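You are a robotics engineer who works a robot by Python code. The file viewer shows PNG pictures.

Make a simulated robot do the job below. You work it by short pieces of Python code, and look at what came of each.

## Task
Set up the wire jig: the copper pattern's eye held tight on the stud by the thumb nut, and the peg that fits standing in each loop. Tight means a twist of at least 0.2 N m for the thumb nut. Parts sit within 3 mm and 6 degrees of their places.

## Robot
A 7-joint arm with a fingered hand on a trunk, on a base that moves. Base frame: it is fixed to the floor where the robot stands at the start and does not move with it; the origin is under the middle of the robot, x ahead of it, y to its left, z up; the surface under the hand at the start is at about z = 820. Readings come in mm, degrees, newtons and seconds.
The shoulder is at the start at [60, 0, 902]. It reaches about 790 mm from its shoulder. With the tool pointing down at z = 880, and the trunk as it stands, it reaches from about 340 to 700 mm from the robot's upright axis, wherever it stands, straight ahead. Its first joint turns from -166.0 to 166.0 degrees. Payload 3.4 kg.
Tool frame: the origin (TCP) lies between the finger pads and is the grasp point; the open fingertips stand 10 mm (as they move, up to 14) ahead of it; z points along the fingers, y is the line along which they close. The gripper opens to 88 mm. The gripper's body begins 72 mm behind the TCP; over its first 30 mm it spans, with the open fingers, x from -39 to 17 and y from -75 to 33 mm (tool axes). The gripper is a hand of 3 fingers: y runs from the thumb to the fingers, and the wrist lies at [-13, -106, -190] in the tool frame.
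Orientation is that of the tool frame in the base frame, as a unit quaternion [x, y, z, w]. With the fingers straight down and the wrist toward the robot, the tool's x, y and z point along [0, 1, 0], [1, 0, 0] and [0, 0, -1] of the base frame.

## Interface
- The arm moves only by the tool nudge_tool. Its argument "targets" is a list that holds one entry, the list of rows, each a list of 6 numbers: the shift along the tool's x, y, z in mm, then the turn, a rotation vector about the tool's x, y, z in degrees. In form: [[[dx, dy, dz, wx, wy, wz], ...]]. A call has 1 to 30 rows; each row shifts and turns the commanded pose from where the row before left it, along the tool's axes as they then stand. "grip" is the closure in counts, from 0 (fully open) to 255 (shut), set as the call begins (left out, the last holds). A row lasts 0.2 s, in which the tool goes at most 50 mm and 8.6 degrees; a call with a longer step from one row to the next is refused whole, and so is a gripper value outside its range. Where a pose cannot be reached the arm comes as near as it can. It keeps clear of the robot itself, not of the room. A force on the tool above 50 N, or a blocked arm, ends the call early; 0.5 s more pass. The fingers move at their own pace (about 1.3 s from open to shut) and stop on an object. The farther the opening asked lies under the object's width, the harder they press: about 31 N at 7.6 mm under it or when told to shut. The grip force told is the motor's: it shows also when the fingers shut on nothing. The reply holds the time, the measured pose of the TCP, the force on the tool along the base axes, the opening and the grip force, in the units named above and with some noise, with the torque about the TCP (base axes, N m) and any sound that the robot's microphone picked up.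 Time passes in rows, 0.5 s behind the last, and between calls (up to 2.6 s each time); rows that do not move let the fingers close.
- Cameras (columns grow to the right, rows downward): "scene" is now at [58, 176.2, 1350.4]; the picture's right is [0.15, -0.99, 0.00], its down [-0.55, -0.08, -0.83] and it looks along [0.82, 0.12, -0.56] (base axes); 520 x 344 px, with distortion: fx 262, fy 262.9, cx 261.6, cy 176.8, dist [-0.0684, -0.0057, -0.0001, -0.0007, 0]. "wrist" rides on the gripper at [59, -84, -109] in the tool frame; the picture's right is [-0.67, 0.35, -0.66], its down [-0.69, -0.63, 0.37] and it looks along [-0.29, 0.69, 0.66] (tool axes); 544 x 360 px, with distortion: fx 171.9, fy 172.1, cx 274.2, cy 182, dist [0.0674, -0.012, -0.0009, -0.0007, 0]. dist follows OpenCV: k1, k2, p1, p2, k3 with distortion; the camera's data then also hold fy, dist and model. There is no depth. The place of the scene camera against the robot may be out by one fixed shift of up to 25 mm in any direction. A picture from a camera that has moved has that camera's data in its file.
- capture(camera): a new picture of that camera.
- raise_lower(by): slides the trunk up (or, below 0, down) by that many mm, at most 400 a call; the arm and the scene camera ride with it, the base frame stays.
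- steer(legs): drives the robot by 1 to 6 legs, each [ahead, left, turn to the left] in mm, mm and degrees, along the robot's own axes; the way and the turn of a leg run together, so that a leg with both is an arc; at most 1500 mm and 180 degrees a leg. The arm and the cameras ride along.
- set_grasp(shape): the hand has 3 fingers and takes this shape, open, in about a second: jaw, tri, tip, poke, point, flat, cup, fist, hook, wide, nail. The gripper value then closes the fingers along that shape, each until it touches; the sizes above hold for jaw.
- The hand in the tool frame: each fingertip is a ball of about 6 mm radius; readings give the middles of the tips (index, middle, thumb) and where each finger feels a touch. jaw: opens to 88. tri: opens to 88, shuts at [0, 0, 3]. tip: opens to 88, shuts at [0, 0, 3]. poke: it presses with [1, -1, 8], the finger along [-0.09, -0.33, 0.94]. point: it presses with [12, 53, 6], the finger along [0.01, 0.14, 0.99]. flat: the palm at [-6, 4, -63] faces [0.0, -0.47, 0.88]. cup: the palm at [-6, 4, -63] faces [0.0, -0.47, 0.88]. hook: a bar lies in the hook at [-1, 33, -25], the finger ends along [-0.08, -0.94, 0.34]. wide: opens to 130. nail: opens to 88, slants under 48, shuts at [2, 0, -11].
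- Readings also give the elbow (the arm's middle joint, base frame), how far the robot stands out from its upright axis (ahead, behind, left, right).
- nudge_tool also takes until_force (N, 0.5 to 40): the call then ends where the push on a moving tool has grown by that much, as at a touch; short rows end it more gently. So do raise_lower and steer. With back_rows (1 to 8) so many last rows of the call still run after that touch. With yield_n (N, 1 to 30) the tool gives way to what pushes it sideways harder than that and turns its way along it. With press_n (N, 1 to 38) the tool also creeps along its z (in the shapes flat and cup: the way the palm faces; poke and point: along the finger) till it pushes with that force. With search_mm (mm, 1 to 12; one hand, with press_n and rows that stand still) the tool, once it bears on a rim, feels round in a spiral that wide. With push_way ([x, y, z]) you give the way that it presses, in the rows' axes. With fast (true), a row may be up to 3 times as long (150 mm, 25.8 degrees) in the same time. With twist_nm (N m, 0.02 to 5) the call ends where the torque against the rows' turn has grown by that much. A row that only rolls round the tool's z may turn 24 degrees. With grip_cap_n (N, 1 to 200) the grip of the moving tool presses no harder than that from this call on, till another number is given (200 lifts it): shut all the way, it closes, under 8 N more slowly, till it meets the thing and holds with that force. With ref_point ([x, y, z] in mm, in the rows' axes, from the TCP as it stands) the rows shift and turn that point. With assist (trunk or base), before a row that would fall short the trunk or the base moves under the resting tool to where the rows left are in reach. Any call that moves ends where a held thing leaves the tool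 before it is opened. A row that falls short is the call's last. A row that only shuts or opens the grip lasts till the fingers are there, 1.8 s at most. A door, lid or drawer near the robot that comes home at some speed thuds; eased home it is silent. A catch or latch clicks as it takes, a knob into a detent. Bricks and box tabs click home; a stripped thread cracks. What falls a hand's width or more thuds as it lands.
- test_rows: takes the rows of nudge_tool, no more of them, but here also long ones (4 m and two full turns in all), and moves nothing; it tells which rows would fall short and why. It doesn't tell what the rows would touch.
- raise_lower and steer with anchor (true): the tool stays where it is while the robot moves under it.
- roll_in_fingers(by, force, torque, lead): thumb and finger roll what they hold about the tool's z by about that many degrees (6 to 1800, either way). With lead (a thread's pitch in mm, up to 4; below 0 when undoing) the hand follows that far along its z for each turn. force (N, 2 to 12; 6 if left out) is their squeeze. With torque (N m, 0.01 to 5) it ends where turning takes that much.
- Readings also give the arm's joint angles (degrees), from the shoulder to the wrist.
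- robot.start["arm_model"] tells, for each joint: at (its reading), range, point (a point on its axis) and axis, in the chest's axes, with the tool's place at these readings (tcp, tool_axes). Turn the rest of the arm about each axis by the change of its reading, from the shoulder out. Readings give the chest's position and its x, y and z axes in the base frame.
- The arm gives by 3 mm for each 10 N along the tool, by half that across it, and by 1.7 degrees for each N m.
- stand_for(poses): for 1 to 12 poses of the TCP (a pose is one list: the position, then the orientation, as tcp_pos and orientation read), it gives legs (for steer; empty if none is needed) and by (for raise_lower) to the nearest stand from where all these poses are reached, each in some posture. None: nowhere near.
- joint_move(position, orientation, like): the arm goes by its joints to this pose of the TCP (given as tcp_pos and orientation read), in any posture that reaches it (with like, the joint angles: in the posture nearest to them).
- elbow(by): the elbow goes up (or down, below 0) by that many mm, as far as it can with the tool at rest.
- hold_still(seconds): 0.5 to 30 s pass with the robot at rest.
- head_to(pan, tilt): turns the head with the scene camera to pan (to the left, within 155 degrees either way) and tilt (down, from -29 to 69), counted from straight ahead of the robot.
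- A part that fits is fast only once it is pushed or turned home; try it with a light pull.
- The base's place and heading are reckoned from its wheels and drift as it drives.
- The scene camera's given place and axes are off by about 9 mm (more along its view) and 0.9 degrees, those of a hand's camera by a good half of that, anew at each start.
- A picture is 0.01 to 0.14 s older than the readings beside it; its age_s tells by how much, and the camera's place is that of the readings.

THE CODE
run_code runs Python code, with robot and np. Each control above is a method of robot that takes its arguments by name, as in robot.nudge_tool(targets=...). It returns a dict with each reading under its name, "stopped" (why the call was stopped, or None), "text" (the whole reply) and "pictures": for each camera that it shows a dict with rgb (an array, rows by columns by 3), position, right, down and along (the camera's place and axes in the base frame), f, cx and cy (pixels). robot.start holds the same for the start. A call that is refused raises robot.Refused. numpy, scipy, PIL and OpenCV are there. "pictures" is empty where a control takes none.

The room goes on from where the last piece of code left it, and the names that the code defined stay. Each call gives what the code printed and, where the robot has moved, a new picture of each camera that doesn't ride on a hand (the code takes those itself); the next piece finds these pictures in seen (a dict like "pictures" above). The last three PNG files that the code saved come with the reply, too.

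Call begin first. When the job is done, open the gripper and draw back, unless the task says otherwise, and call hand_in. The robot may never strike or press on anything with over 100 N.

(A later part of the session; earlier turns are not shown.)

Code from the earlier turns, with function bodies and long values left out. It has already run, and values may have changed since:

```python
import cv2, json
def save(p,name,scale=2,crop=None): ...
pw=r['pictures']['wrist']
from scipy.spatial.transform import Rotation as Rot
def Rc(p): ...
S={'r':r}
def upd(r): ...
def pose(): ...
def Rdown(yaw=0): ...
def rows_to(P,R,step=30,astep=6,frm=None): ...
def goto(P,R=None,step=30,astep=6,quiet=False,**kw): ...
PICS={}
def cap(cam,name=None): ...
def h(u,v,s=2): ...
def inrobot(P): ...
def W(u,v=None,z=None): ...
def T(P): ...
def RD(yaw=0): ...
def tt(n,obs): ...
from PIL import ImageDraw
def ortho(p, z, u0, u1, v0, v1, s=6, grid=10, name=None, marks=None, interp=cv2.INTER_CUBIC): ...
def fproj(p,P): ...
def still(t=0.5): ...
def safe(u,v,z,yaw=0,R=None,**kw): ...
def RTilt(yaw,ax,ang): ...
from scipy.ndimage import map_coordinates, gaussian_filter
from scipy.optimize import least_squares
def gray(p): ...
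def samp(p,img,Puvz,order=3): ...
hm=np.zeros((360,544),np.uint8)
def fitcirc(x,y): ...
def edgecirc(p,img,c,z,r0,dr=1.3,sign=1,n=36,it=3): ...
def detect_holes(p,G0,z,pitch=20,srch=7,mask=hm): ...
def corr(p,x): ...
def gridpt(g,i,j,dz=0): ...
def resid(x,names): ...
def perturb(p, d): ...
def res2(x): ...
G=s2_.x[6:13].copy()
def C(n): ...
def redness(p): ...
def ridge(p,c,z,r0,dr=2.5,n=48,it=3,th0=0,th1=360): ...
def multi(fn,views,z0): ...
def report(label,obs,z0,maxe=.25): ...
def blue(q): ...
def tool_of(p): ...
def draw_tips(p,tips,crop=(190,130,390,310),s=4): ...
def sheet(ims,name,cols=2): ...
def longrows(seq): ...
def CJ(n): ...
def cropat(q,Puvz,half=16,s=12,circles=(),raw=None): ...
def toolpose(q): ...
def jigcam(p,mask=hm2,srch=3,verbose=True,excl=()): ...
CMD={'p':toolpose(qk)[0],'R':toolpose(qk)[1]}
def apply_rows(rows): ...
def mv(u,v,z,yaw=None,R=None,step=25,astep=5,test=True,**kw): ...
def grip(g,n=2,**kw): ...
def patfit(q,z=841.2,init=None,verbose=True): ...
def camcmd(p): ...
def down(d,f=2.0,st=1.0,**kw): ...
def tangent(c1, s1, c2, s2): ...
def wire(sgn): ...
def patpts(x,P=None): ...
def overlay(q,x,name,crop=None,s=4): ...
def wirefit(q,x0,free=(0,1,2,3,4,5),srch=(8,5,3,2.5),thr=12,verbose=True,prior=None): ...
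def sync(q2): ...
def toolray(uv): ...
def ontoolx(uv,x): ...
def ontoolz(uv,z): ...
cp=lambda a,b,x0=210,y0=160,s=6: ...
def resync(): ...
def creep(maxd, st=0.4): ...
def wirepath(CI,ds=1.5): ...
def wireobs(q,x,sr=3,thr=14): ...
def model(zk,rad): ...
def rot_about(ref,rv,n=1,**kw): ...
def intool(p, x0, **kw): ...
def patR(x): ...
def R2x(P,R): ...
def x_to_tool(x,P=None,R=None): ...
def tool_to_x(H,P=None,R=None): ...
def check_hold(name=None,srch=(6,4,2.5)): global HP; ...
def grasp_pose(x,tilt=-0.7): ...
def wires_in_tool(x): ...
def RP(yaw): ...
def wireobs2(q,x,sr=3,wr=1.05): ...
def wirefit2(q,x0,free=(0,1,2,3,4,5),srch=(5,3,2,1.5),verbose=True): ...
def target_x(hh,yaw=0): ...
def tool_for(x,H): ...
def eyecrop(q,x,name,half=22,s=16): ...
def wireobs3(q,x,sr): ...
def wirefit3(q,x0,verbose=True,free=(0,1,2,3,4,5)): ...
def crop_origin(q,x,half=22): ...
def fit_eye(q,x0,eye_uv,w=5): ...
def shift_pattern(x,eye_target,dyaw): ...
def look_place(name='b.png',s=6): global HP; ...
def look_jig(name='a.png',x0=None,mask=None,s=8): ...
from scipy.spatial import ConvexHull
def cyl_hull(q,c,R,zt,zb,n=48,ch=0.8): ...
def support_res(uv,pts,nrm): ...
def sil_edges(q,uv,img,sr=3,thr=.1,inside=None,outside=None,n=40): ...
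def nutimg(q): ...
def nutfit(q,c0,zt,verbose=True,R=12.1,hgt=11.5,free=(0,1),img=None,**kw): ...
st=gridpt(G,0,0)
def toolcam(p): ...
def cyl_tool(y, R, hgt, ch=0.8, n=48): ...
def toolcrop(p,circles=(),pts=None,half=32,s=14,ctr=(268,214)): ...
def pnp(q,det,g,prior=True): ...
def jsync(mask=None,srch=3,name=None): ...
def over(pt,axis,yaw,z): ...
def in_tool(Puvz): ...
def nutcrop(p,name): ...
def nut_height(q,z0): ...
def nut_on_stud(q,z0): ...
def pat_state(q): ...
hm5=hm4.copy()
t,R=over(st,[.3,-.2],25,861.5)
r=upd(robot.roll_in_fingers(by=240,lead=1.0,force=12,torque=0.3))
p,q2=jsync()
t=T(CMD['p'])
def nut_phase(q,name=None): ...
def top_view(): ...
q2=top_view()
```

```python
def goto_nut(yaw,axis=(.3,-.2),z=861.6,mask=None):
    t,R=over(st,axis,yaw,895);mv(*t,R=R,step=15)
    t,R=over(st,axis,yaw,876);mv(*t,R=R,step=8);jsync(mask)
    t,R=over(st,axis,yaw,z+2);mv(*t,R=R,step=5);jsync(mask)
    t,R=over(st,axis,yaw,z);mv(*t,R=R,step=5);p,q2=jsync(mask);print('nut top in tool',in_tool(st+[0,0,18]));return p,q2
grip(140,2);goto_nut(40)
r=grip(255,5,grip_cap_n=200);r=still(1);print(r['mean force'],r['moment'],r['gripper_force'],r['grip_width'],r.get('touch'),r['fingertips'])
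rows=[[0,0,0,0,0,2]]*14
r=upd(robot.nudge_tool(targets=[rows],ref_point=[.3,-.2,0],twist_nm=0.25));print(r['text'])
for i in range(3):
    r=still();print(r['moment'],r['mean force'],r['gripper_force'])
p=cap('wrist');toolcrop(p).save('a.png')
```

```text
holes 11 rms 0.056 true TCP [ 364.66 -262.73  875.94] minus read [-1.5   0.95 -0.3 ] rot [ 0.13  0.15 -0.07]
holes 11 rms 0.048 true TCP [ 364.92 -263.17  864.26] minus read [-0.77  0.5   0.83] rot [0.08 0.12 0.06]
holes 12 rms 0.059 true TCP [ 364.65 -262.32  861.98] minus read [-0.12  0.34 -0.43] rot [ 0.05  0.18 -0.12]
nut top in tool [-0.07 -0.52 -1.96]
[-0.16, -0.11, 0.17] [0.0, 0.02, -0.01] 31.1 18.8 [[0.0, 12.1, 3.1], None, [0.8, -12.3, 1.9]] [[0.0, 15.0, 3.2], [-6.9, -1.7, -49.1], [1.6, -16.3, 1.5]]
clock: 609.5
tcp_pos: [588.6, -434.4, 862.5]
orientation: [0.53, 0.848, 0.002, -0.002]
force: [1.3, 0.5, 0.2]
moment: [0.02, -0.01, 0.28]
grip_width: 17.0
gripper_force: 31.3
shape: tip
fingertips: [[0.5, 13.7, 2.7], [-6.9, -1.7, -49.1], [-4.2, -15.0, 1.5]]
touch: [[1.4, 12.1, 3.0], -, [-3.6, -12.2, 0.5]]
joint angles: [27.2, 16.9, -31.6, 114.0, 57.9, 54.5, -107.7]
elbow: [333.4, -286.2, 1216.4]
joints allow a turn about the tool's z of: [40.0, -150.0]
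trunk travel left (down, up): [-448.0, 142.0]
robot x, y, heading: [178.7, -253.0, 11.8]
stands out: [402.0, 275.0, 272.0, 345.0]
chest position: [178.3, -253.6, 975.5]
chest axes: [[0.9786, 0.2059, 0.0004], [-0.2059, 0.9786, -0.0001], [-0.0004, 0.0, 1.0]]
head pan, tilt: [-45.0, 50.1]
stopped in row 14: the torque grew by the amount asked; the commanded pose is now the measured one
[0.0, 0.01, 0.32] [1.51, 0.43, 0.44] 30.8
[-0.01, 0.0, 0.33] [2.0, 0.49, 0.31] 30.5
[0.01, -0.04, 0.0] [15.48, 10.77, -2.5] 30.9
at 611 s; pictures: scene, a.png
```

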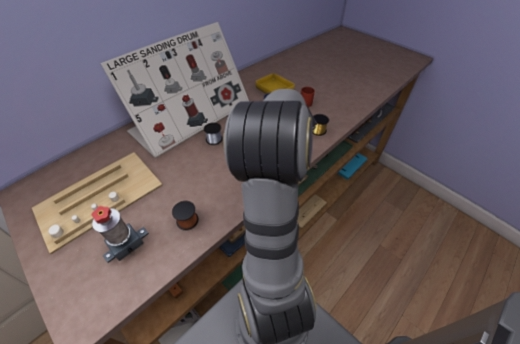

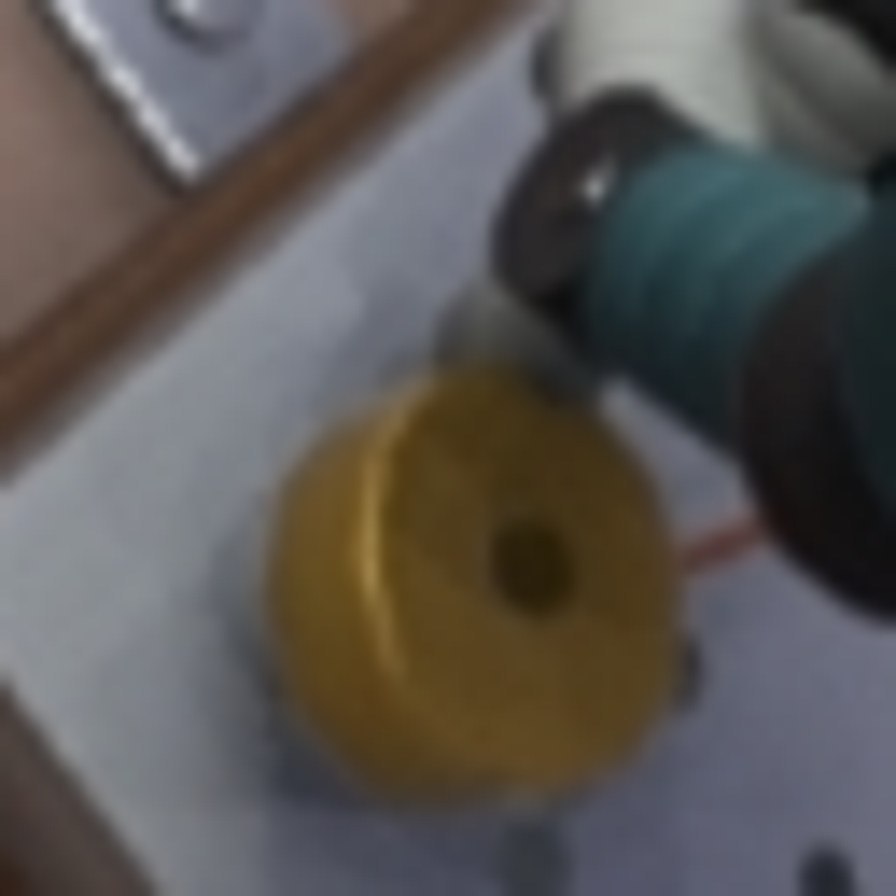

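```python
r=upd(robot.nudge_tool(targets=[[[0,0,-8,0,0,0]]*3],grip=150));print(r['text'])
r=still();CMD['p'],CMD['R']=pose();print(T(CMD['p']),r['mean force'])
t=T(CMD['p']);mv(t[0],t[1],900,step=8);grip(110,3,grip_cap_n=10)
q2=top_view()
```

```text
clock: 614.3
tcp_pos: [587.5, -434.9, 885.8]
orientation: [0.532, 0.847, 0.002, -0.001]
force: [-0.7, -0.4, 0.0]
moment: [-0.04, -0.01, -0.04]
grip_width: 32.9
gripper_force: 0.0
shape: tip
fingertips: [[-0.1, 24.0, 3.9], [-7.3, -4.2, -40.2], [-0.2, -24.9, 3.5]]
joint angles: [26.3, 14.0, -32.4, 112.5, 54.1, 56.1, -102.9]
elbow: [320.3, -280.8, 1219.2]
joints allow a turn about the tool's z of: [40.0, -140.0]
trunk travel left (down, up): [-448.0, 142.0]
robot x, y, heading: [178.5, -253.0, 11.8]
stands out: [405.0, 275.0, 272.0, 342.0]
chest position: [179.1, -254.1, 975.7]
chest axes: [[0.9786, 0.2059, 0.0005], [-0.2059, 0.9786, -0.0001], [-0.0005, 0.0, 1.0]]
head pan, tilt: [-45.0, 50.1]
[ 362.63 -261.28  885.9 ] [-0.05, 0.21, 0.16]
holes 20 rms 0.070 true TCP [ 452.3  -324.43  898.88] minus read [-0.    0.39  0.57] rot [ 0.1  -0.07  0.02]
nut corner phase 20.1 deg, amplitude 0.14, R 12.31
pattern yaw 0.06 [[-0.33, 0.5], [-0.31, 0.57], [-0.27, 0.59], [-0.23, 0.57]]
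at 619 s; pictures: scene, b.png, a.png
```

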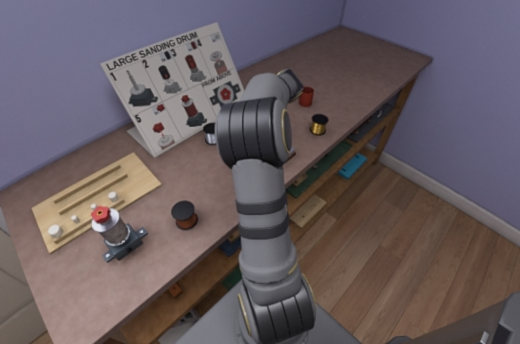

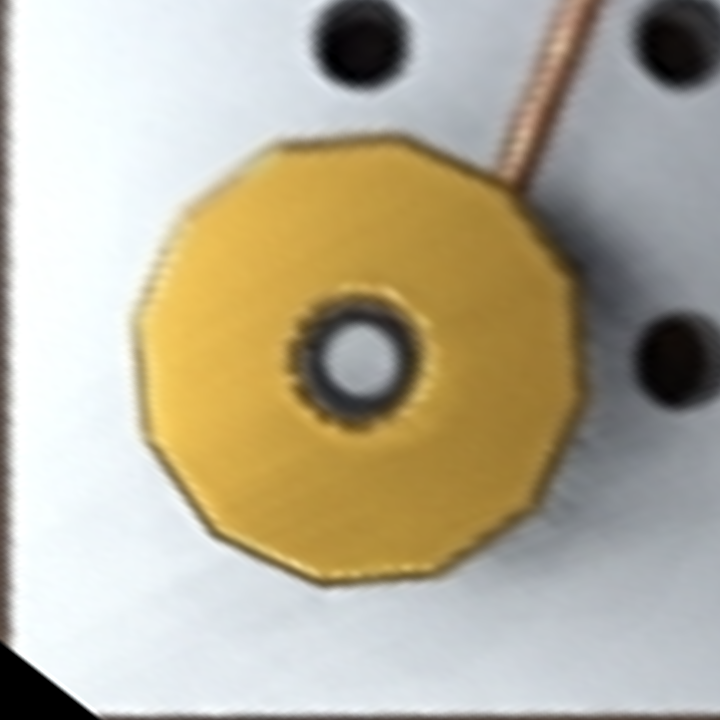

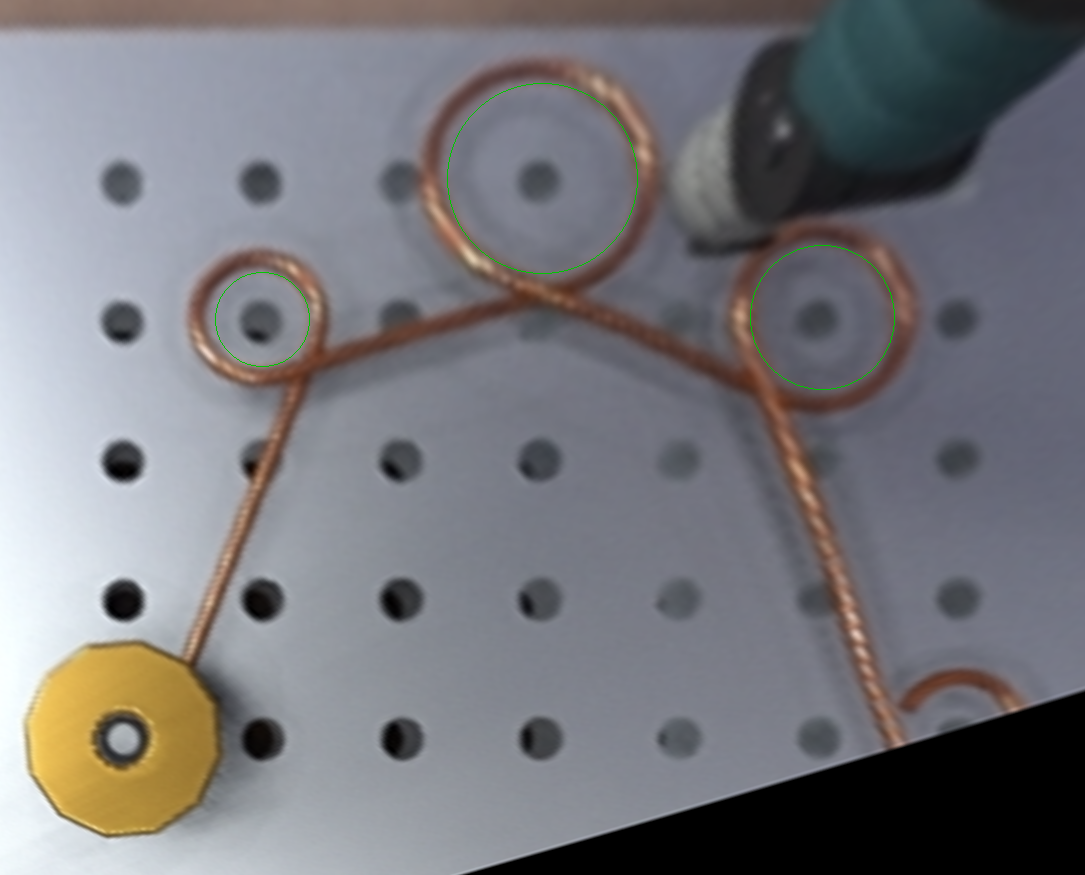

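```python
def pegimg(q):
    a=np.asarray(q['rgb']).astype(float);return -(a[...,2]+5)/(a[...,0]+5)
PEG={}
for lab,c,r0,views in [('p4',(564.3,85),10.3,['g0','g1','g3','g4','t0','t1','t8','t10','h2','h3']),('p3',(565.5,138),6.75,['g0','g1','g3','g4','t0','t1','t4','t8','t10','h0','h1']),('p2',(567.3,190),6.75,['g0','g1','t0','t3','t4','t8','t9','h0','h1']),('p1',(568.7,242),13.6,['g0','g1','t4','t8','t9','h0','h1'])]:
    y=np.r_[c,r0,858.5,840,np.zeros(3*len(views))]
    for it in range(3):
        OBn=[]
        for k,n in enumerate(views):
            q=perturb(C(n),np.r_[y[5+3*k:8+3*k],0,0,0]);OBn.append(sil_edges(q,cyl_hull(q,y[:2],*y[2:5]),pegimg(q),sr=4 if it==0 else 2,thr=.08,inside=lambda v:v<-.78,outside=lambda v:v>-.8))
        def f(y):
            out=[]
            for k,n in enumerate(views):
                q=perturb(C(n),np.r_[y[5+3*k:8+3*k],0,0,0])
                if len(OBn[k][0]): out.append(support_res(cyl_hull(q,y[:2],*y[2:5]),*OBn[k])/.3)
                out.append(y[5+3*k:8+3*k]/.7)
            return np.concatenate(out)
        y=least_squares(f,y,loss='soft_l1').x
    PEG[lab]=y[:5];print(lab,y[:5],[len(o[0]) for o in OBn])
q=C('g1')
sheet([cropat(q,[*PEG[k][:2],849],half=30,s=8,circles=[(*PEG[k][:2],PEG[k][3],PEG[k][2]),(*PEG[k][:2],PEG[k][4],PEG[k][2],(0,255,0))]) for k in PEG],'a.png',2)
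tt('knob',[(C(pw),h(553,335)),(C('w3'),h(5,95))]);tt('blockcorner',[(C('g1'),h(490,592,2.5)),(C('t1'),h(527,818,3)),(C('t0'),h(335,518))])
save(PICS['j11'],'b.png',5,(180,0,340,110))
```

```text
p4 [564.74  85.4   10.27 861.08 846.89] [24, 21, 22, 22, 40, 40, 22, 32, 26, 23]
p3 [566.3  136.93   6.6  862.03 844.92] [20, 20, 21, 21, 40, 40, 23, 30, 37, 27, 26]
p2 [568.11 189.26   6.62 861.13 842.97] [20, 20, 28, 40, 28, 37, 30, 24, 23]
p1 [569.64 241.32  13.72 861.31 842.65] [0, 2, 40, 26, 40, 10, 16]
knob [442.86 126.38 951.16] [[0.5, -1.3], [-1.4, 2.6]]
blockcorner [579.86  67.69 846.38] [[-2.4, -1.7], [1.6, -1.0], [0.1, -0.6]]
at 619 s; pictures: a.png, b.png
```

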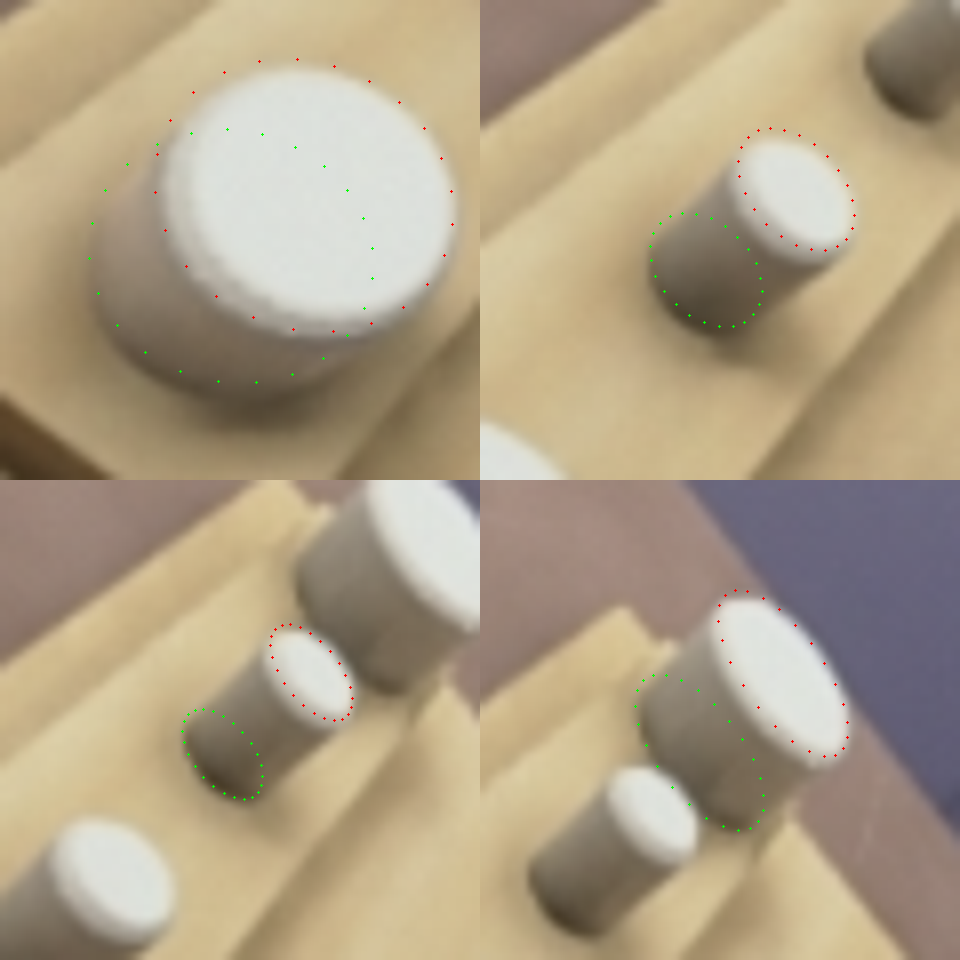

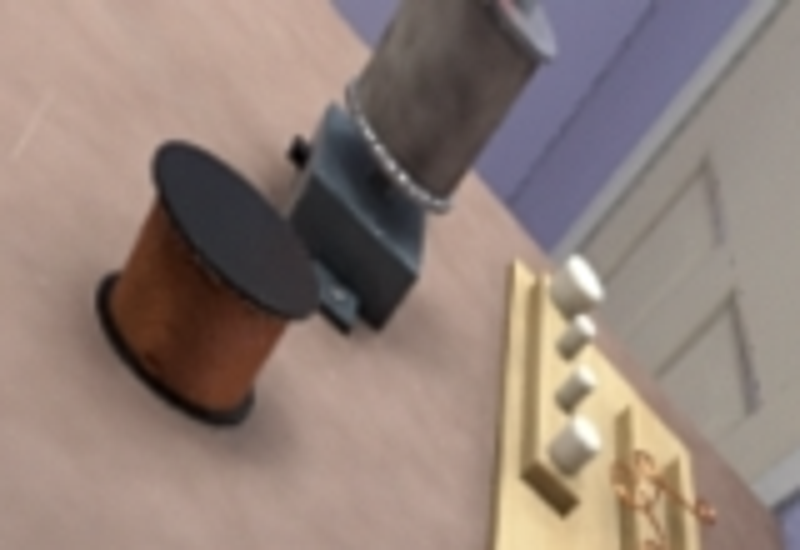

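```python
t=T(CMD['p']);mv(t[0],t[1],985,step=20)
upd(robot.set_grasp(shape='tri'));grip(140,3,grip_cap_n=6)
upd(robot.head_to(pan=0,tilt=45))
mv(520,-80,985,25,step=25);mv(564.5,85.4,960,60,step=20);mv(564.5,85.4,905,60,step=12)
def peg_top(q,c,r0,zt):
    e=edgecirc(q,blue(q),c,zt,r0,dr=3,sign=-1)
    if e: e=edgecirc(q,blue(q),e[:2],zt,r0,dr=1.3,sign=-1)
    return e
def pegfit(q,c,r0,zt,free=(0,1),hgt=17.5):
    y=np.array([c[0],c[1],zt],float);free=list(free)
    for sr in [4,2.5,2]:
        ob=sil_edges(q,cyl_hull(q,y[:2],r0,y[2],y[2]-hgt),pegimg(q),sr=sr,thr=.08,inside=lambda v:v<-.78,outside=lambda v:v>-.8,n=60)
        def f(w):
            yy=y.copy();yy[free]=w;return support_res(cyl_hull(q,yy[:2],r0,yy[2],yy[2]-hgt),*ob)
        s=least_squares(f,y[free],loss='cauchy',f_scale=.3);y[free]=s.x
    print('peg',y,len(ob[0]),'med %.2f'%np.median(np.abs(s.fun)));return y
p=resync();print(T(CMD['p']));print(peg_top(camcmd(p),(564.7,85.4),10.2,860.3));y=pegfit(camcmd(p),(564.7,85.4),10.27,861)
mv(564.5,85.4,877,60,step=8);r=still();p=cap('wrist');print(T(r['tcp_pos']),T(toolpose(C(p))[0]),r['fingertips']);print(peg_top(camcmd(p),(564.7,85.4),10.2,860.3));y=pegfit(camcmd(p),(564.7,85.4),10.27,861)
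cropat(camcmd(p),[*y[:2],861],half=50,s=8,circles=[(*y,10.27)]).save('a.png')
```

```text
[565.91  84.57 903.98]
(np.float64(564.4815816079682), np.float64(85.35618678176093), np.float64(10.203439939467877), np.float64(0.08287229750931979), np.float64(0.6944444444444444), np.float64(34.138011307901785))
peg [564.98  85.51 861.  ] 38 med 0.09
[563.08  86.48 876.5 ] [564.44  85.06 876.67] [[6.6, 24.3, 3.2], [-7.1, 25.6, 2.6], [0.1, -25.6, 3.5]]
(np.float64(565.130335946851), np.float64(84.39493731124207), np.float64(10.352377825688425), np.float64(0.12666805168111758), np.float64(0.6388888888888888), np.float64(33.07682355769984))
peg [565.63  84.67 861.  ] 52 med 0.16
at 634 s; pictures: scene, a.png
```

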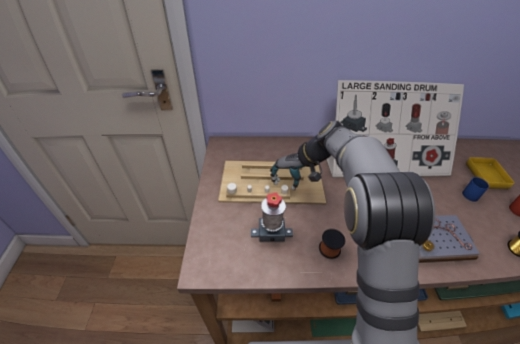

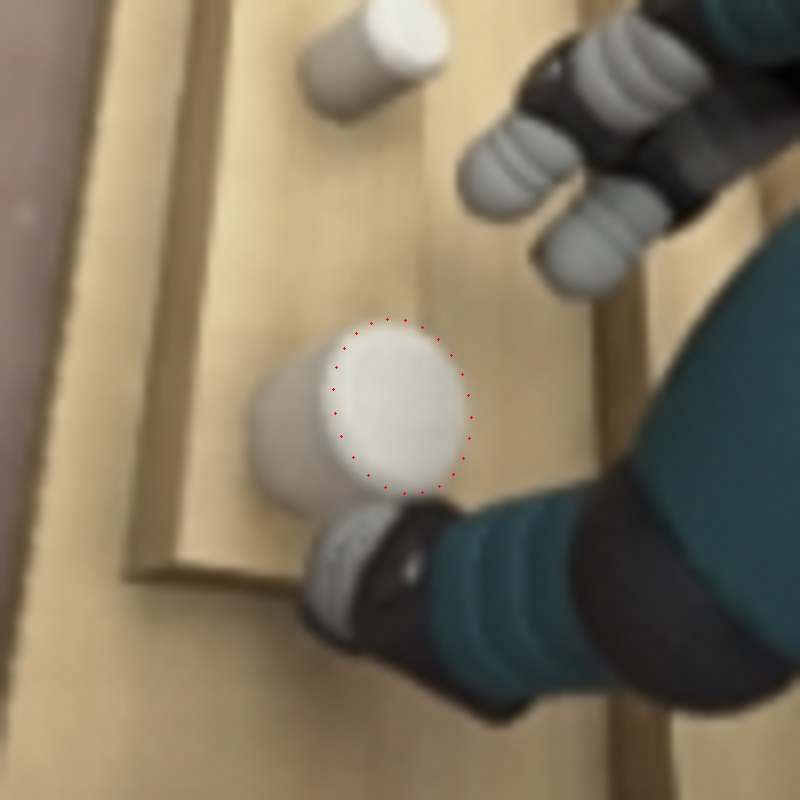

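```python
def pick_peg(c,r0,yaw,zt=860.8,g=215,yc=.8):
    t,R=over(c,(0,yc),yaw,zt+10);mv(*t,R=R,step=5)
    r=down(10+2.7,f=3);r=still();p=cap('wrist');y=pegfit(camcmd(p),c,r0,zt);print('top in tool',in_tool(y),r.get('touch'))
    d=in_tool(y)[:2]-[0,yc]
    if np.linalg.norm(d)>.6:
        t=T(CMD['p']+CMD['R'].apply([d[0]*.8,d[1]*.8,0]));mv(*t,test=False)
    r=grip(g,6);r=still(.8);print(r['grip_width'],r['gripper_force'],r.get('touch'),r['fingertips'],r['mean force'])
    p=cap('wrist');toolcrop(p,half=36,s=10).save('a.png')
    return r
r=pick_peg((565.3,84.6),10.27,60)
```

```text
T [563.63  84.22 858.9 ] cmd [564.9   83.91 858.1 ] F [0.1, -0.3, -0.4] touch None
peg [564.7   85.51 860.8 ] 47 med 0.12
top in tool [ 0.97  1.29 -2.7 ] None
17.2 5.8 [[5.2, 10.6, 3.5], [-4.8, 10.3, 3.0], [0.2, -9.3, 2.0]] [[7.6, 14.1, 3.2], [-7.6, 14.0, 2.7], [1.4, -14.2, 2.2]] [-0.09, 0.24, 0.01]
at 642 s; pictures: scene, a.png
```

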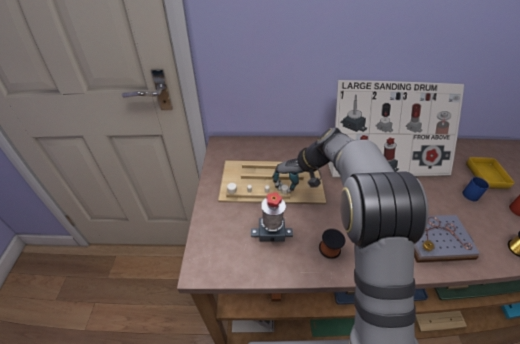

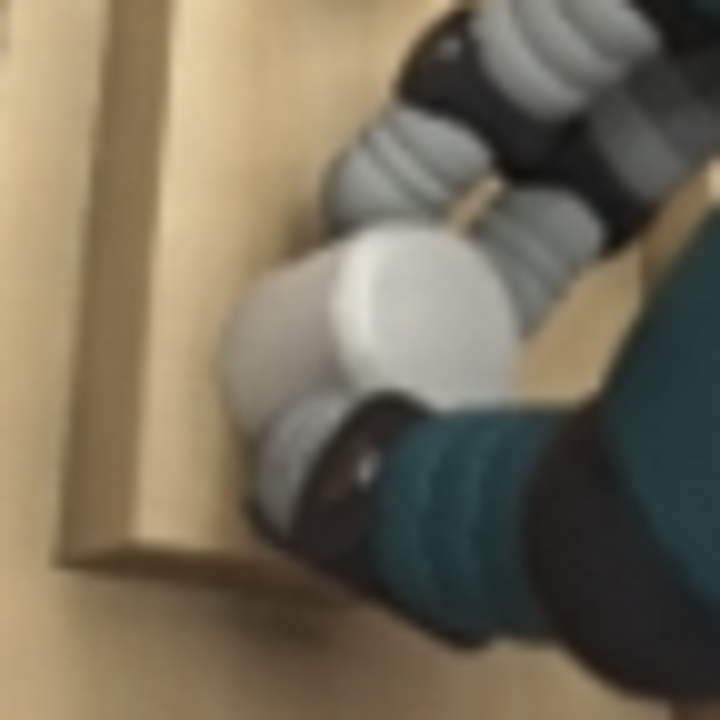

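```python
t=T(CMD['p']);ims=[]
for dz in [4,10,24]:
    r=mv(t[0],t[1],t[2]+dz,step=2,test=False);print(dz,r['force'],r['grip_width'],r['gripper_force'],r.get('touch'))
    ims.append(toolcrop(cap('wrist'),half=36,s=8,ctr=(262,218)))
r=mv(t[0],t[1],920,step=8);ims.append(toolcrop(cap('wrist'),half=36,s=8,ctr=(262,218)));sheet(ims,'a.png');print(r.get('touch'))
```

```text
4 [0.2, -0.7, -0.9] 17.2 5.7 [[4.9, 9.7, 2.7], [-4.9, 9.9, 3.0], [-0.2, -8.6, 2.0]]
10 [-0.1, 0.7, 0.1] 17.2 6.4 [[4.8, 9.2, 3.4], [-4.5, 10.1, 3.3], [-0.3, -8.9, 2.2]]
24 [-0.2, 0.5, 0.9] 17.2 6.1 [[4.6, 10.2, 3.1], [-5.5, 9.8, 2.4], [0.1, -8.4, 2.2]]
[[4.8, 10.3, 3.2], [-5.0, 9.8, 3.5], [0.2, -9.2, 2.4]]
at 647 s; pictures: scene, a.png
```

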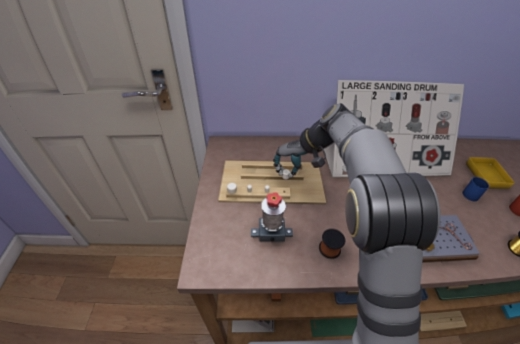

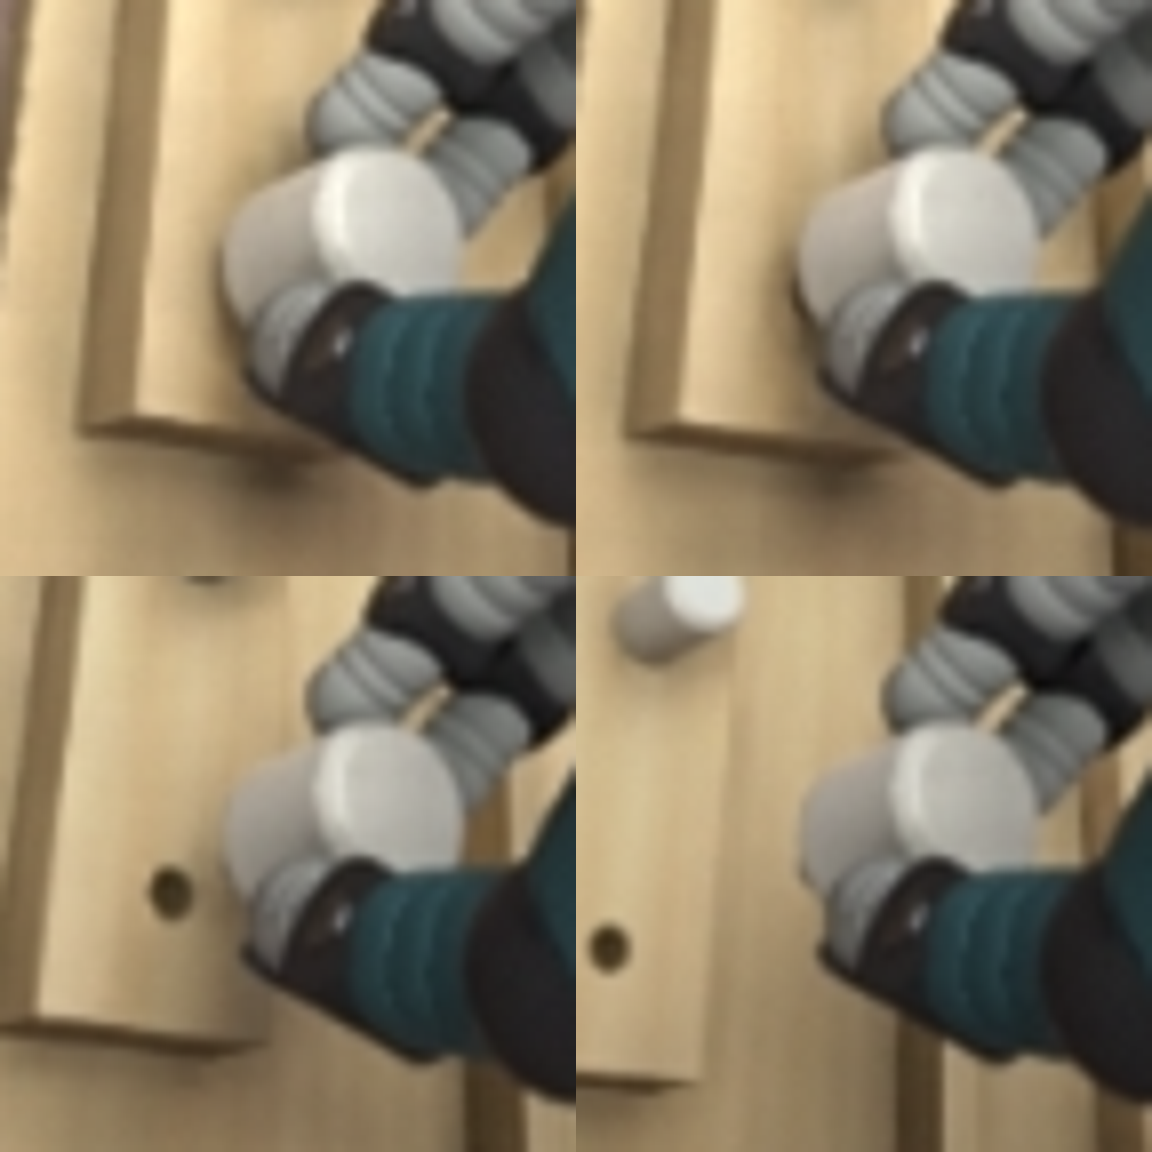

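```python
def edges_rgb(p,uv,sr=2.5,n=72,thr=10):
    a=np.asarray(p['rgb']).astype(float)
    th=np.linspace(0,2*np.pi,n,endpoint=False);nr=np.c_[np.cos(th),np.sin(th)];base=uv[(uv@nr.T).argmax(0)]
    hull=uv[ConvexHull(uv).vertices];seg=np.roll(hull,-1,0)-hull;L=np.linalg.norm(seg,axis=1)
    for k in np.argsort(-L)[:2]:
        nn=np.array([seg[k,1],-seg[k,0]])/L[k];nn*=np.sign(nn@(hull[k]-hull.mean(0)))
        for f_ in np.linspace(.1,.9,8): base=np.r_[base,[hull[k]+f_*seg[k]]];nr=np.r_[nr,[nn]]
    ss=np.arange(-sr-1,sr+1.01,.1);P=base[:,None]+ss[None,:,None]*nr[:,None]
    I=np.stack([map_coordinates(a[...,c],[P[...,1],P[...,0]],order=1) for c in range(3)],-1)
    g=np.linalg.norm(I[:,20:]-I[:,:-20],axis=2);sc=ss[10:-10];k=g.argmax(1);i=np.arange(len(k))
    ok=(g[i,k]>thr)&(k>0)&(k<len(sc)-1);off=np.zeros(len(k))
    for j in np.where(ok)[0]:
        w=np.clip(g[j]-.6*g[j,k[j]],0,None)*(np.abs(sc-sc[k[j]])<1.2);off[j]=(w*sc).sum()/w.sum()
    return base+off[:,None]*nr,nr,ok
def peg_inhand(p,r0,y0,name=None,hgt=17.5,tips=None):
    q=toolcam(p);y=np.array(y0,float);tips=tips or S['r']['fingertips']
    thumb=np.array(tips[2]);tc=fproj(q,np.array([thumb+[0,-4*k,-8*k] for k in np.linspace(0,3,7)]))
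    for sr in [3,2,1.5]:
        pts,nr,ok=edges_rgb(p,fproj(q,cyl_tool(y,r0,hgt)),sr)
        ok&=np.min(np.linalg.norm(pts[:,None]-tc[None],axis=2),1)>12.5
        ok&=~((pts[:,0]>tc[0,0])&(pts[:,1]>tc[0,1]-11.5))
        def f(w):
            uv=fproj(q,cyl_tool(w,r0,hgt));return np.r_[support_res(uv,pts[ok],nr[ok]),(w[2]-y0[2])*.6,w[3:]*.06]
        s=least_squares(f,y,loss='soft_l1',f_scale=.25);y=s.x
    Rr=Rot.from_rotvec(np.radians([y[3],y[4],0]))
    print('in hand',y,'grasp level',(y[:3]+Rr.apply([0,0,5.5]))[:2],'pin tip',y[:3]+Rr.apply([0,0,hgt+10]),ok.sum(),'med %.2f'%np.median(np.abs(s.fun)))
    if name:
        c=cyl_tool(y,r0,hgt);pin=cyl_tool(y,3,hgt+10)[96:144:2]
        im=toolcrop(p,pts=np.r_[c[48:96],c[96:144],pin],half=32,s=14,ctr=(264,216));d=ImageDraw.Draw(im)
        for a in (pts[ok]+.5-[232,184])*14: d.ellipse([a[0]-2,a[1]-2,a[0]+2,a[1]+2],fill=(255,0,0))
        im.save(name)
    return y
r=still();yh=peg_inhand(cap('wrist'),10.27,[0,1,-2.5,0,0],'a.png')
mv(560,0,950,45,step=12,astep=3);mv(480,-200,930,10,step=15,astep=3)
r=still();yh=peg_inhand(cap('wrist'),10.27,[0,1,-2.5,0,0],'b.png');print(r.get('touch'))
hole=gridpt(G,3,5);t,R=over(hole,yh[:2],10,885);r=mv(*t,R=R,step=12);print(r['joint angles'])
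hm6=hm5.copy();cv2.circle(hm6,(258,216),22,1,-1)
p,q2=jsync(hm6,srch=5);yh=peg_inhand(p,10.27,[0,1,-2.5,0,0]);save(p,'c.png',2.5);print(S['r'].get('touch'))
```

```text
in hand [ 2.56 -4.94 -9.22 -0.57  0.85] grasp level [ 2.65 -4.88] pin tip [ 2.97 -4.66 18.27] 43 med 0.19
in hand [ 1.93 -3.98 -7.62 -2.32  0.34] grasp level [ 1.97 -3.76] pin tip [ 2.1  -2.87 19.86] 44 med 0.06
[[4.7, 10.2, 2.8], [-5.0, 9.9, 2.5], [0.4, -9.4, 1.7]]
[35.9, 37.9, -29.6, 79.0, 59.1, 65.2, -93.8]
holes 24 rms 0.064 true TCP [ 425.58 -363.52  886.08] minus read [-0.07  1.17  0.03] rot [ 0.15 -0.   -0.05]
in hand [ 1.44 -3.05 -7.1  -2.18 -0.62] grasp level [ 1.38 -2.84] pin tip [ 1.14 -2.01 20.38] 47 med 0.06
[[6.0, 10.4, 3.0], [-5.3, 9.7, 2.5], [-0.2, -9.8, 1.8]]
at 658 s; pictures: scene, a.png, b.png, c.png
```

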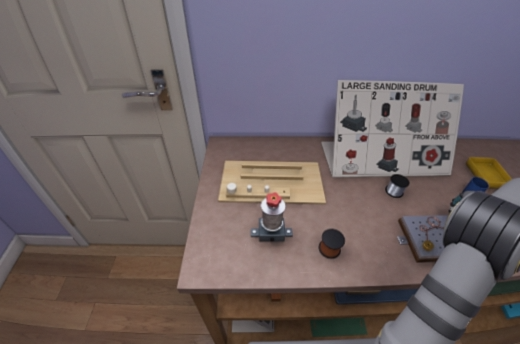

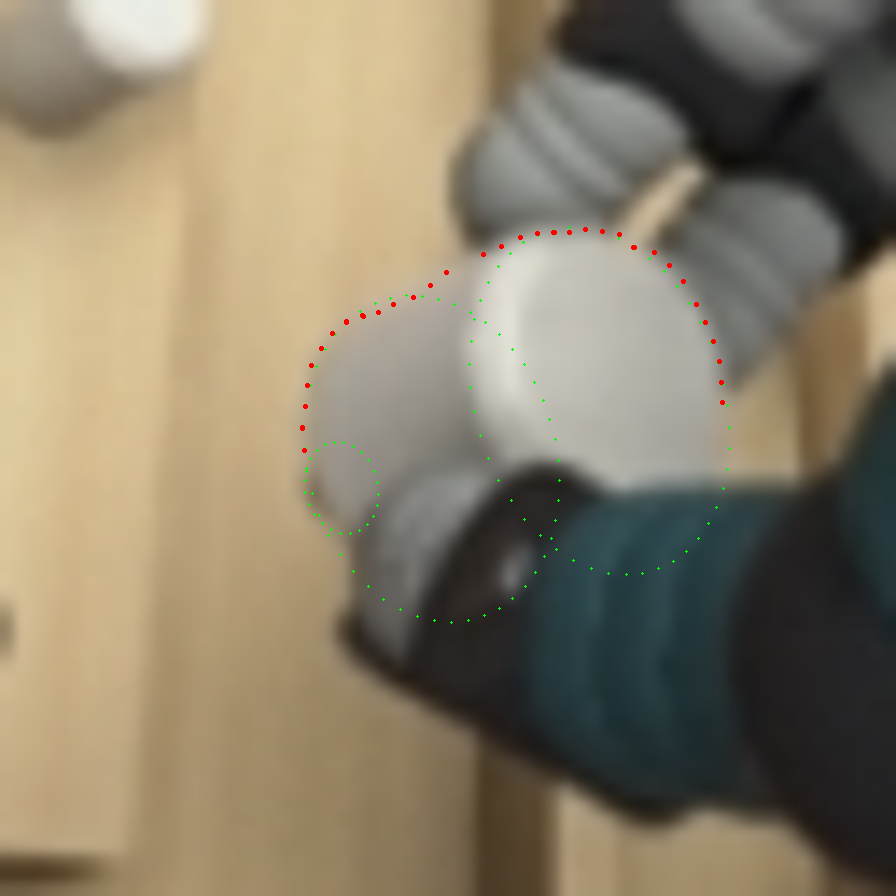

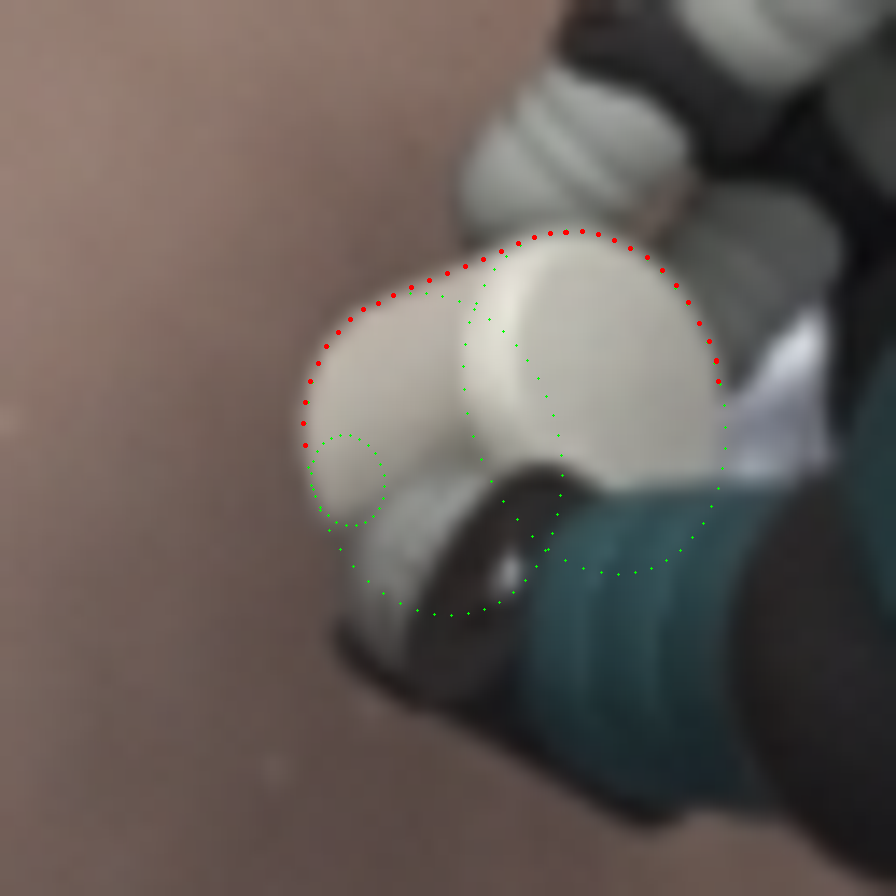

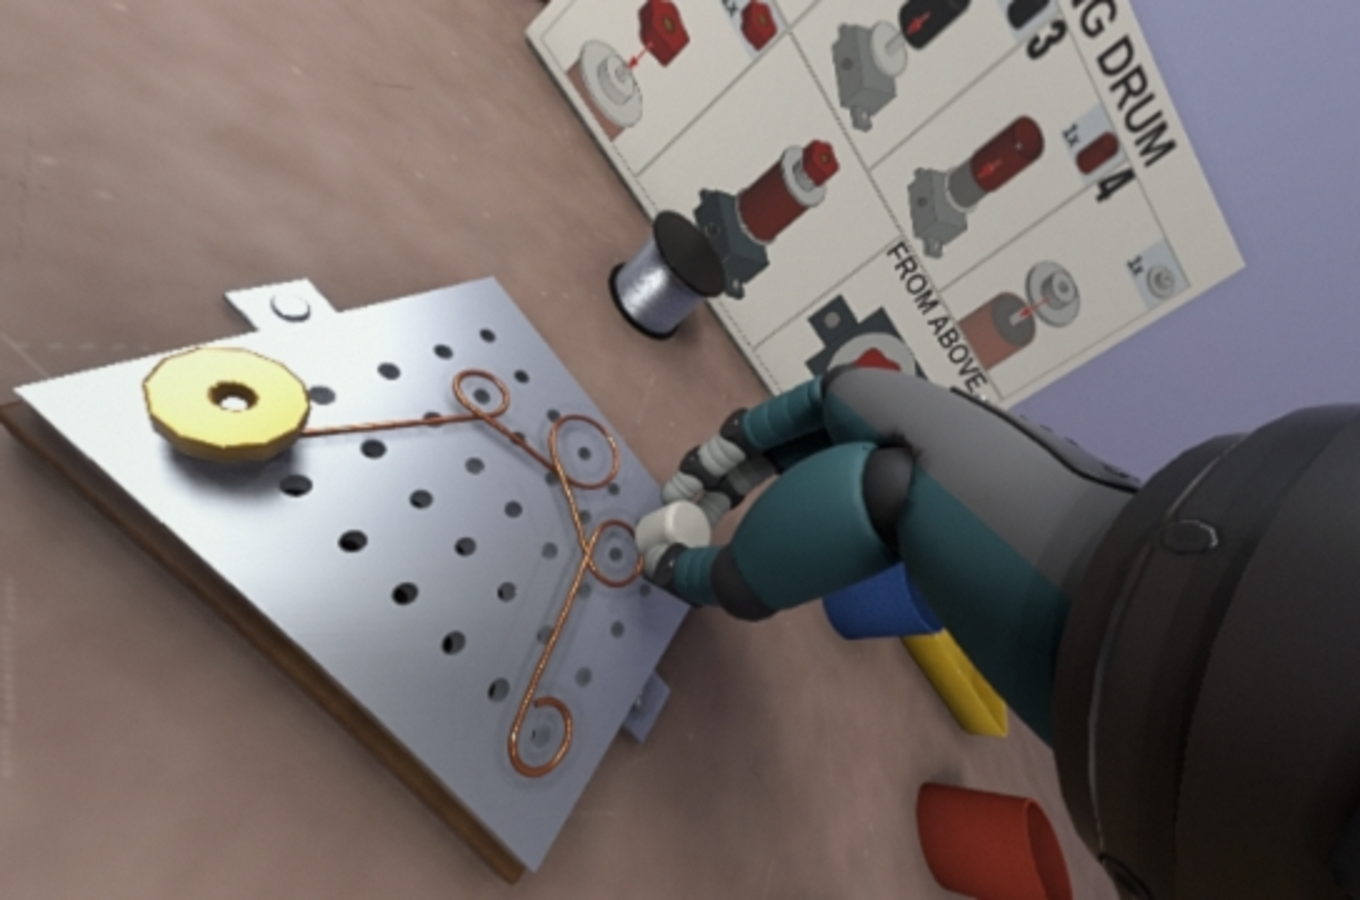

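```python
def touch_axis(r0,n=4):
    cs=[]
    for i in range(n):
        tch=still().get('touch')
        if tch and all(t is not None for t in tch): cs.append(tch)
    m=np.mean(cs,0);s=least_squares(lambda c:np.linalg.norm(m[:,:2]-c,axis=1)-r0,[0,1.]).x
    s[0]=m[:,0]@[.25,.25,.5];print('touch axis',s,m.tolist());return s
def peg_fixed(p,r0,axis,hgt=17.5,tips=None,name=None):
    q=toolcam(p);tips=tips or S['r']['fingertips'];thumb=np.array(tips[2]);tc=fproj(q,np.array([thumb+[0,-4*k,-8*k] for k in np.linspace(0,3,7)]))
    w=np.array([axis[0],axis[1],-3,0,0,r0,hgt])
    def top(w):
        Rr=Rot.from_rotvec(np.radians([w[3],w[4],0]));return np.r_[np.array([w[0],w[1],2.7])-Rr.apply([0,0,2.7-w[2]]),w[3:5]]
    for sr in [3,2,1.5]:
        pts,nr,ok=edges_rgb(p,fproj(q,cyl_tool(top(w),w[5],w[6])),sr)
        ok&=np.min(np.linalg.norm(pts[:,None]-tc[None],axis=2),1)>12.5;ok&=~((pts[:,0]>tc[0,0])&(pts[:,1]>tc[0,1]-11.5))
        s=least_squares(lambda w:np.r_[support_res(fproj(q,cyl_tool(top(w),w[5],w[6])),pts[ok],nr[ok])/.2,(w[:2]-axis)/.25,w[3:5]/2,(w[5]-r0)/.4,(w[6]-hgt)/1.],w,loss='soft_l1');w=s.x
    y=top(w);tip=y[:3]+Rot.from_rotvec(np.radians([w[3],w[4],0])).apply([0,0,w[6]+10]);print('axis,top z,tilt,r,h',w,'pin tip',tip,ok.sum())
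    if name: c=cyl_tool(y,w[5],w[6]);toolcrop(p,pts=np.r_[c[48:144],cyl_tool(y,3,w[6]+10)[96:144:2]],half=32,s=12,ctr=(264,216)).save(name)
    return w,tip
axp=touch_axis(10.25);w,tip=peg_fixed(p,10.3,axp)
t,R=over(hole,axp,10,875);mv(*t,R=R,step=4);p,q2=jsync(hm6);w,tip=peg_fixed(p,10.3,axp,name='a.png');print('hole in tool',in_tool(hole))
```

```text
touch axis [0.05 1.01] [[5.2250000000000005, 9.925, 3.1750000000000003], [-4.825, 9.675, 2.9], [-0.09999999999999999, -9.024999999999999, 1.8750000000000002]]
axis,top z,tilt,r,h [-0.73  0.75 -3.42 -2.78 -1.09 10.24 19.37] pin tip [-1.17  1.88 25.92] 48
holes 26 rms 0.060 true TCP [ 423.85 -363.87  874.86] minus read [0.93 1.45 1.22] rot [-0.01  0.16 -0.02]
axis,top z,tilt,r,h [-0.45  0.76 -3.67 -3.82 -0.15 10.12 19.81] pin tip [-0.52  2.33 26.09] 46
hole in tool [ 1.13  1.15 29.1 ]
at 661 s; pictures: scene, a.png
```

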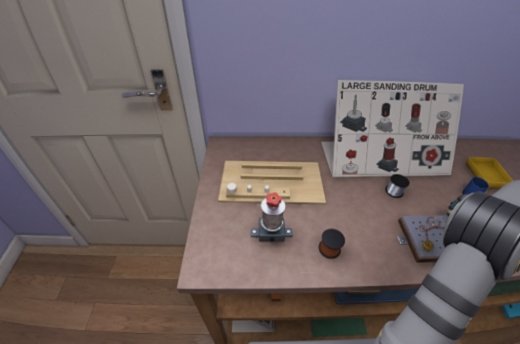

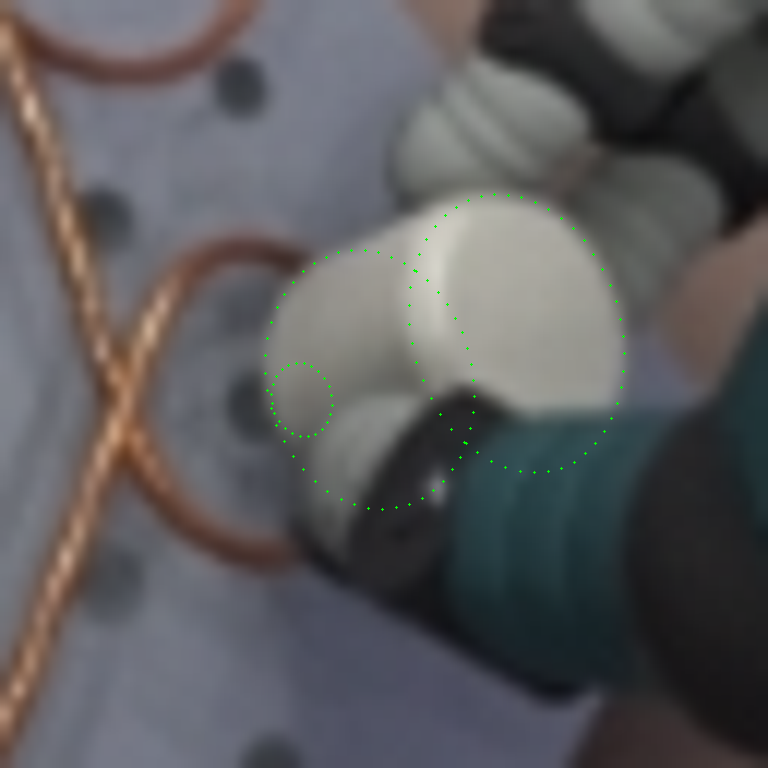

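```python
def align(hole,tipxy,mask,n=2):
    for i in range(n):
        p,q2=jsync(mask);d=in_tool(hole);e=d[:2]-tipxy;print('hole in tool',d)
        if np.linalg.norm(e)<.25: break
        t=T(CMD['p']+CMD['R'].apply([e[0],e[1],0]));mv(*t,test=False)
    return p,q2
p,q2=align(hole,[-.2,1.2],hm6,3)
r=down(17,f=2.5,st=.5)
p,q2=jsync(hm6);r=S['r'];print('hole in tool',in_tool(hole),r['mean force'],r.get('touch'));toolcrop(p,half=32,s=12,ctr=(264,216)).save('a.png')
```

```text
holes 24 rms 0.052 true TCP [ 423.9  -363.9   874.83] minus read [0.98 1.43 1.19] rot [ 0.04  0.22 -0.01]
hole in tool [ 1.15  1.13 29.07]
holes 24 rms 0.086 true TCP [ 424.38 -362.35  874.92] minus read [-1.27  2.36  1.14] rot [ 0.05  0.07 -0.11]
hole in tool [-0.28  0.35 29.15]
holes 22 rms 0.061 true TCP [ 423.3  -362.49  875.01] minus read [-1.16  0.39  0.42] rot [ 0.15  0.13 -0.1 ]
hole in tool [-0.32  1.44 29.23]
Traceback (most recent call last):
  File "code92", line 9, in <module>
    r=down(17,f=2.5,st=.5)
  File "code26", line 6, in down
    r=upd(robot.nudge_tool(targets=[rows],until_force=f,**kw))
          ~~~~~~~~~~~~~~~~^^^^^^^^^^^^^^^^^^^^^^^^^^^^^^^^^^^
Refused: the rows must be a list of 1 to 30 entries
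at 665 s; pictures: scene
```

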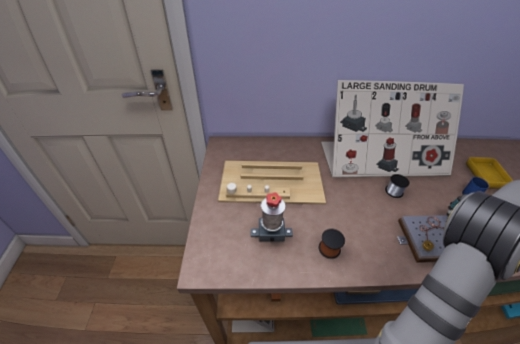

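```python
r=down(17,f=2.5,st=.6)
p,q2=jsync(hm6);r=S['r'];print('hole in tool',in_tool(hole),r['mean force'],r.get('touch'));toolcrop(p,half=32,s=12,ctr=(264,216)).save('a.png')
```

```text
stop: stopped in row 28: the force on the tool changed by as much as was asked; the commanded pose now lies on the row's line, as far along as the tool got
T [ 423.42 -361.02  862.  ] cmd [ 423.47 -362.55  859.76] F [1.3, -0.3, 0.0] touch [[5.3, 9.5, 3.3], [-5.1, 10.9, 2.8], [-0.4, -9.7, 0.7]]
holes 24 rms 0.080 true TCP [ 423.54 -361.87  861.45] minus read [-0.12  0.31  0.38] rot [ 0.06  0.08 -0.07]
hole in tool [-0.86  1.03 15.68] [0.27, 0.58, 1.06] [[4.9, 8.8, 3.0], [-5.1, 9.9, 3.7], [0.4, -8.0, 1.2]]
at 671 s; pictures: scene, a.png
```

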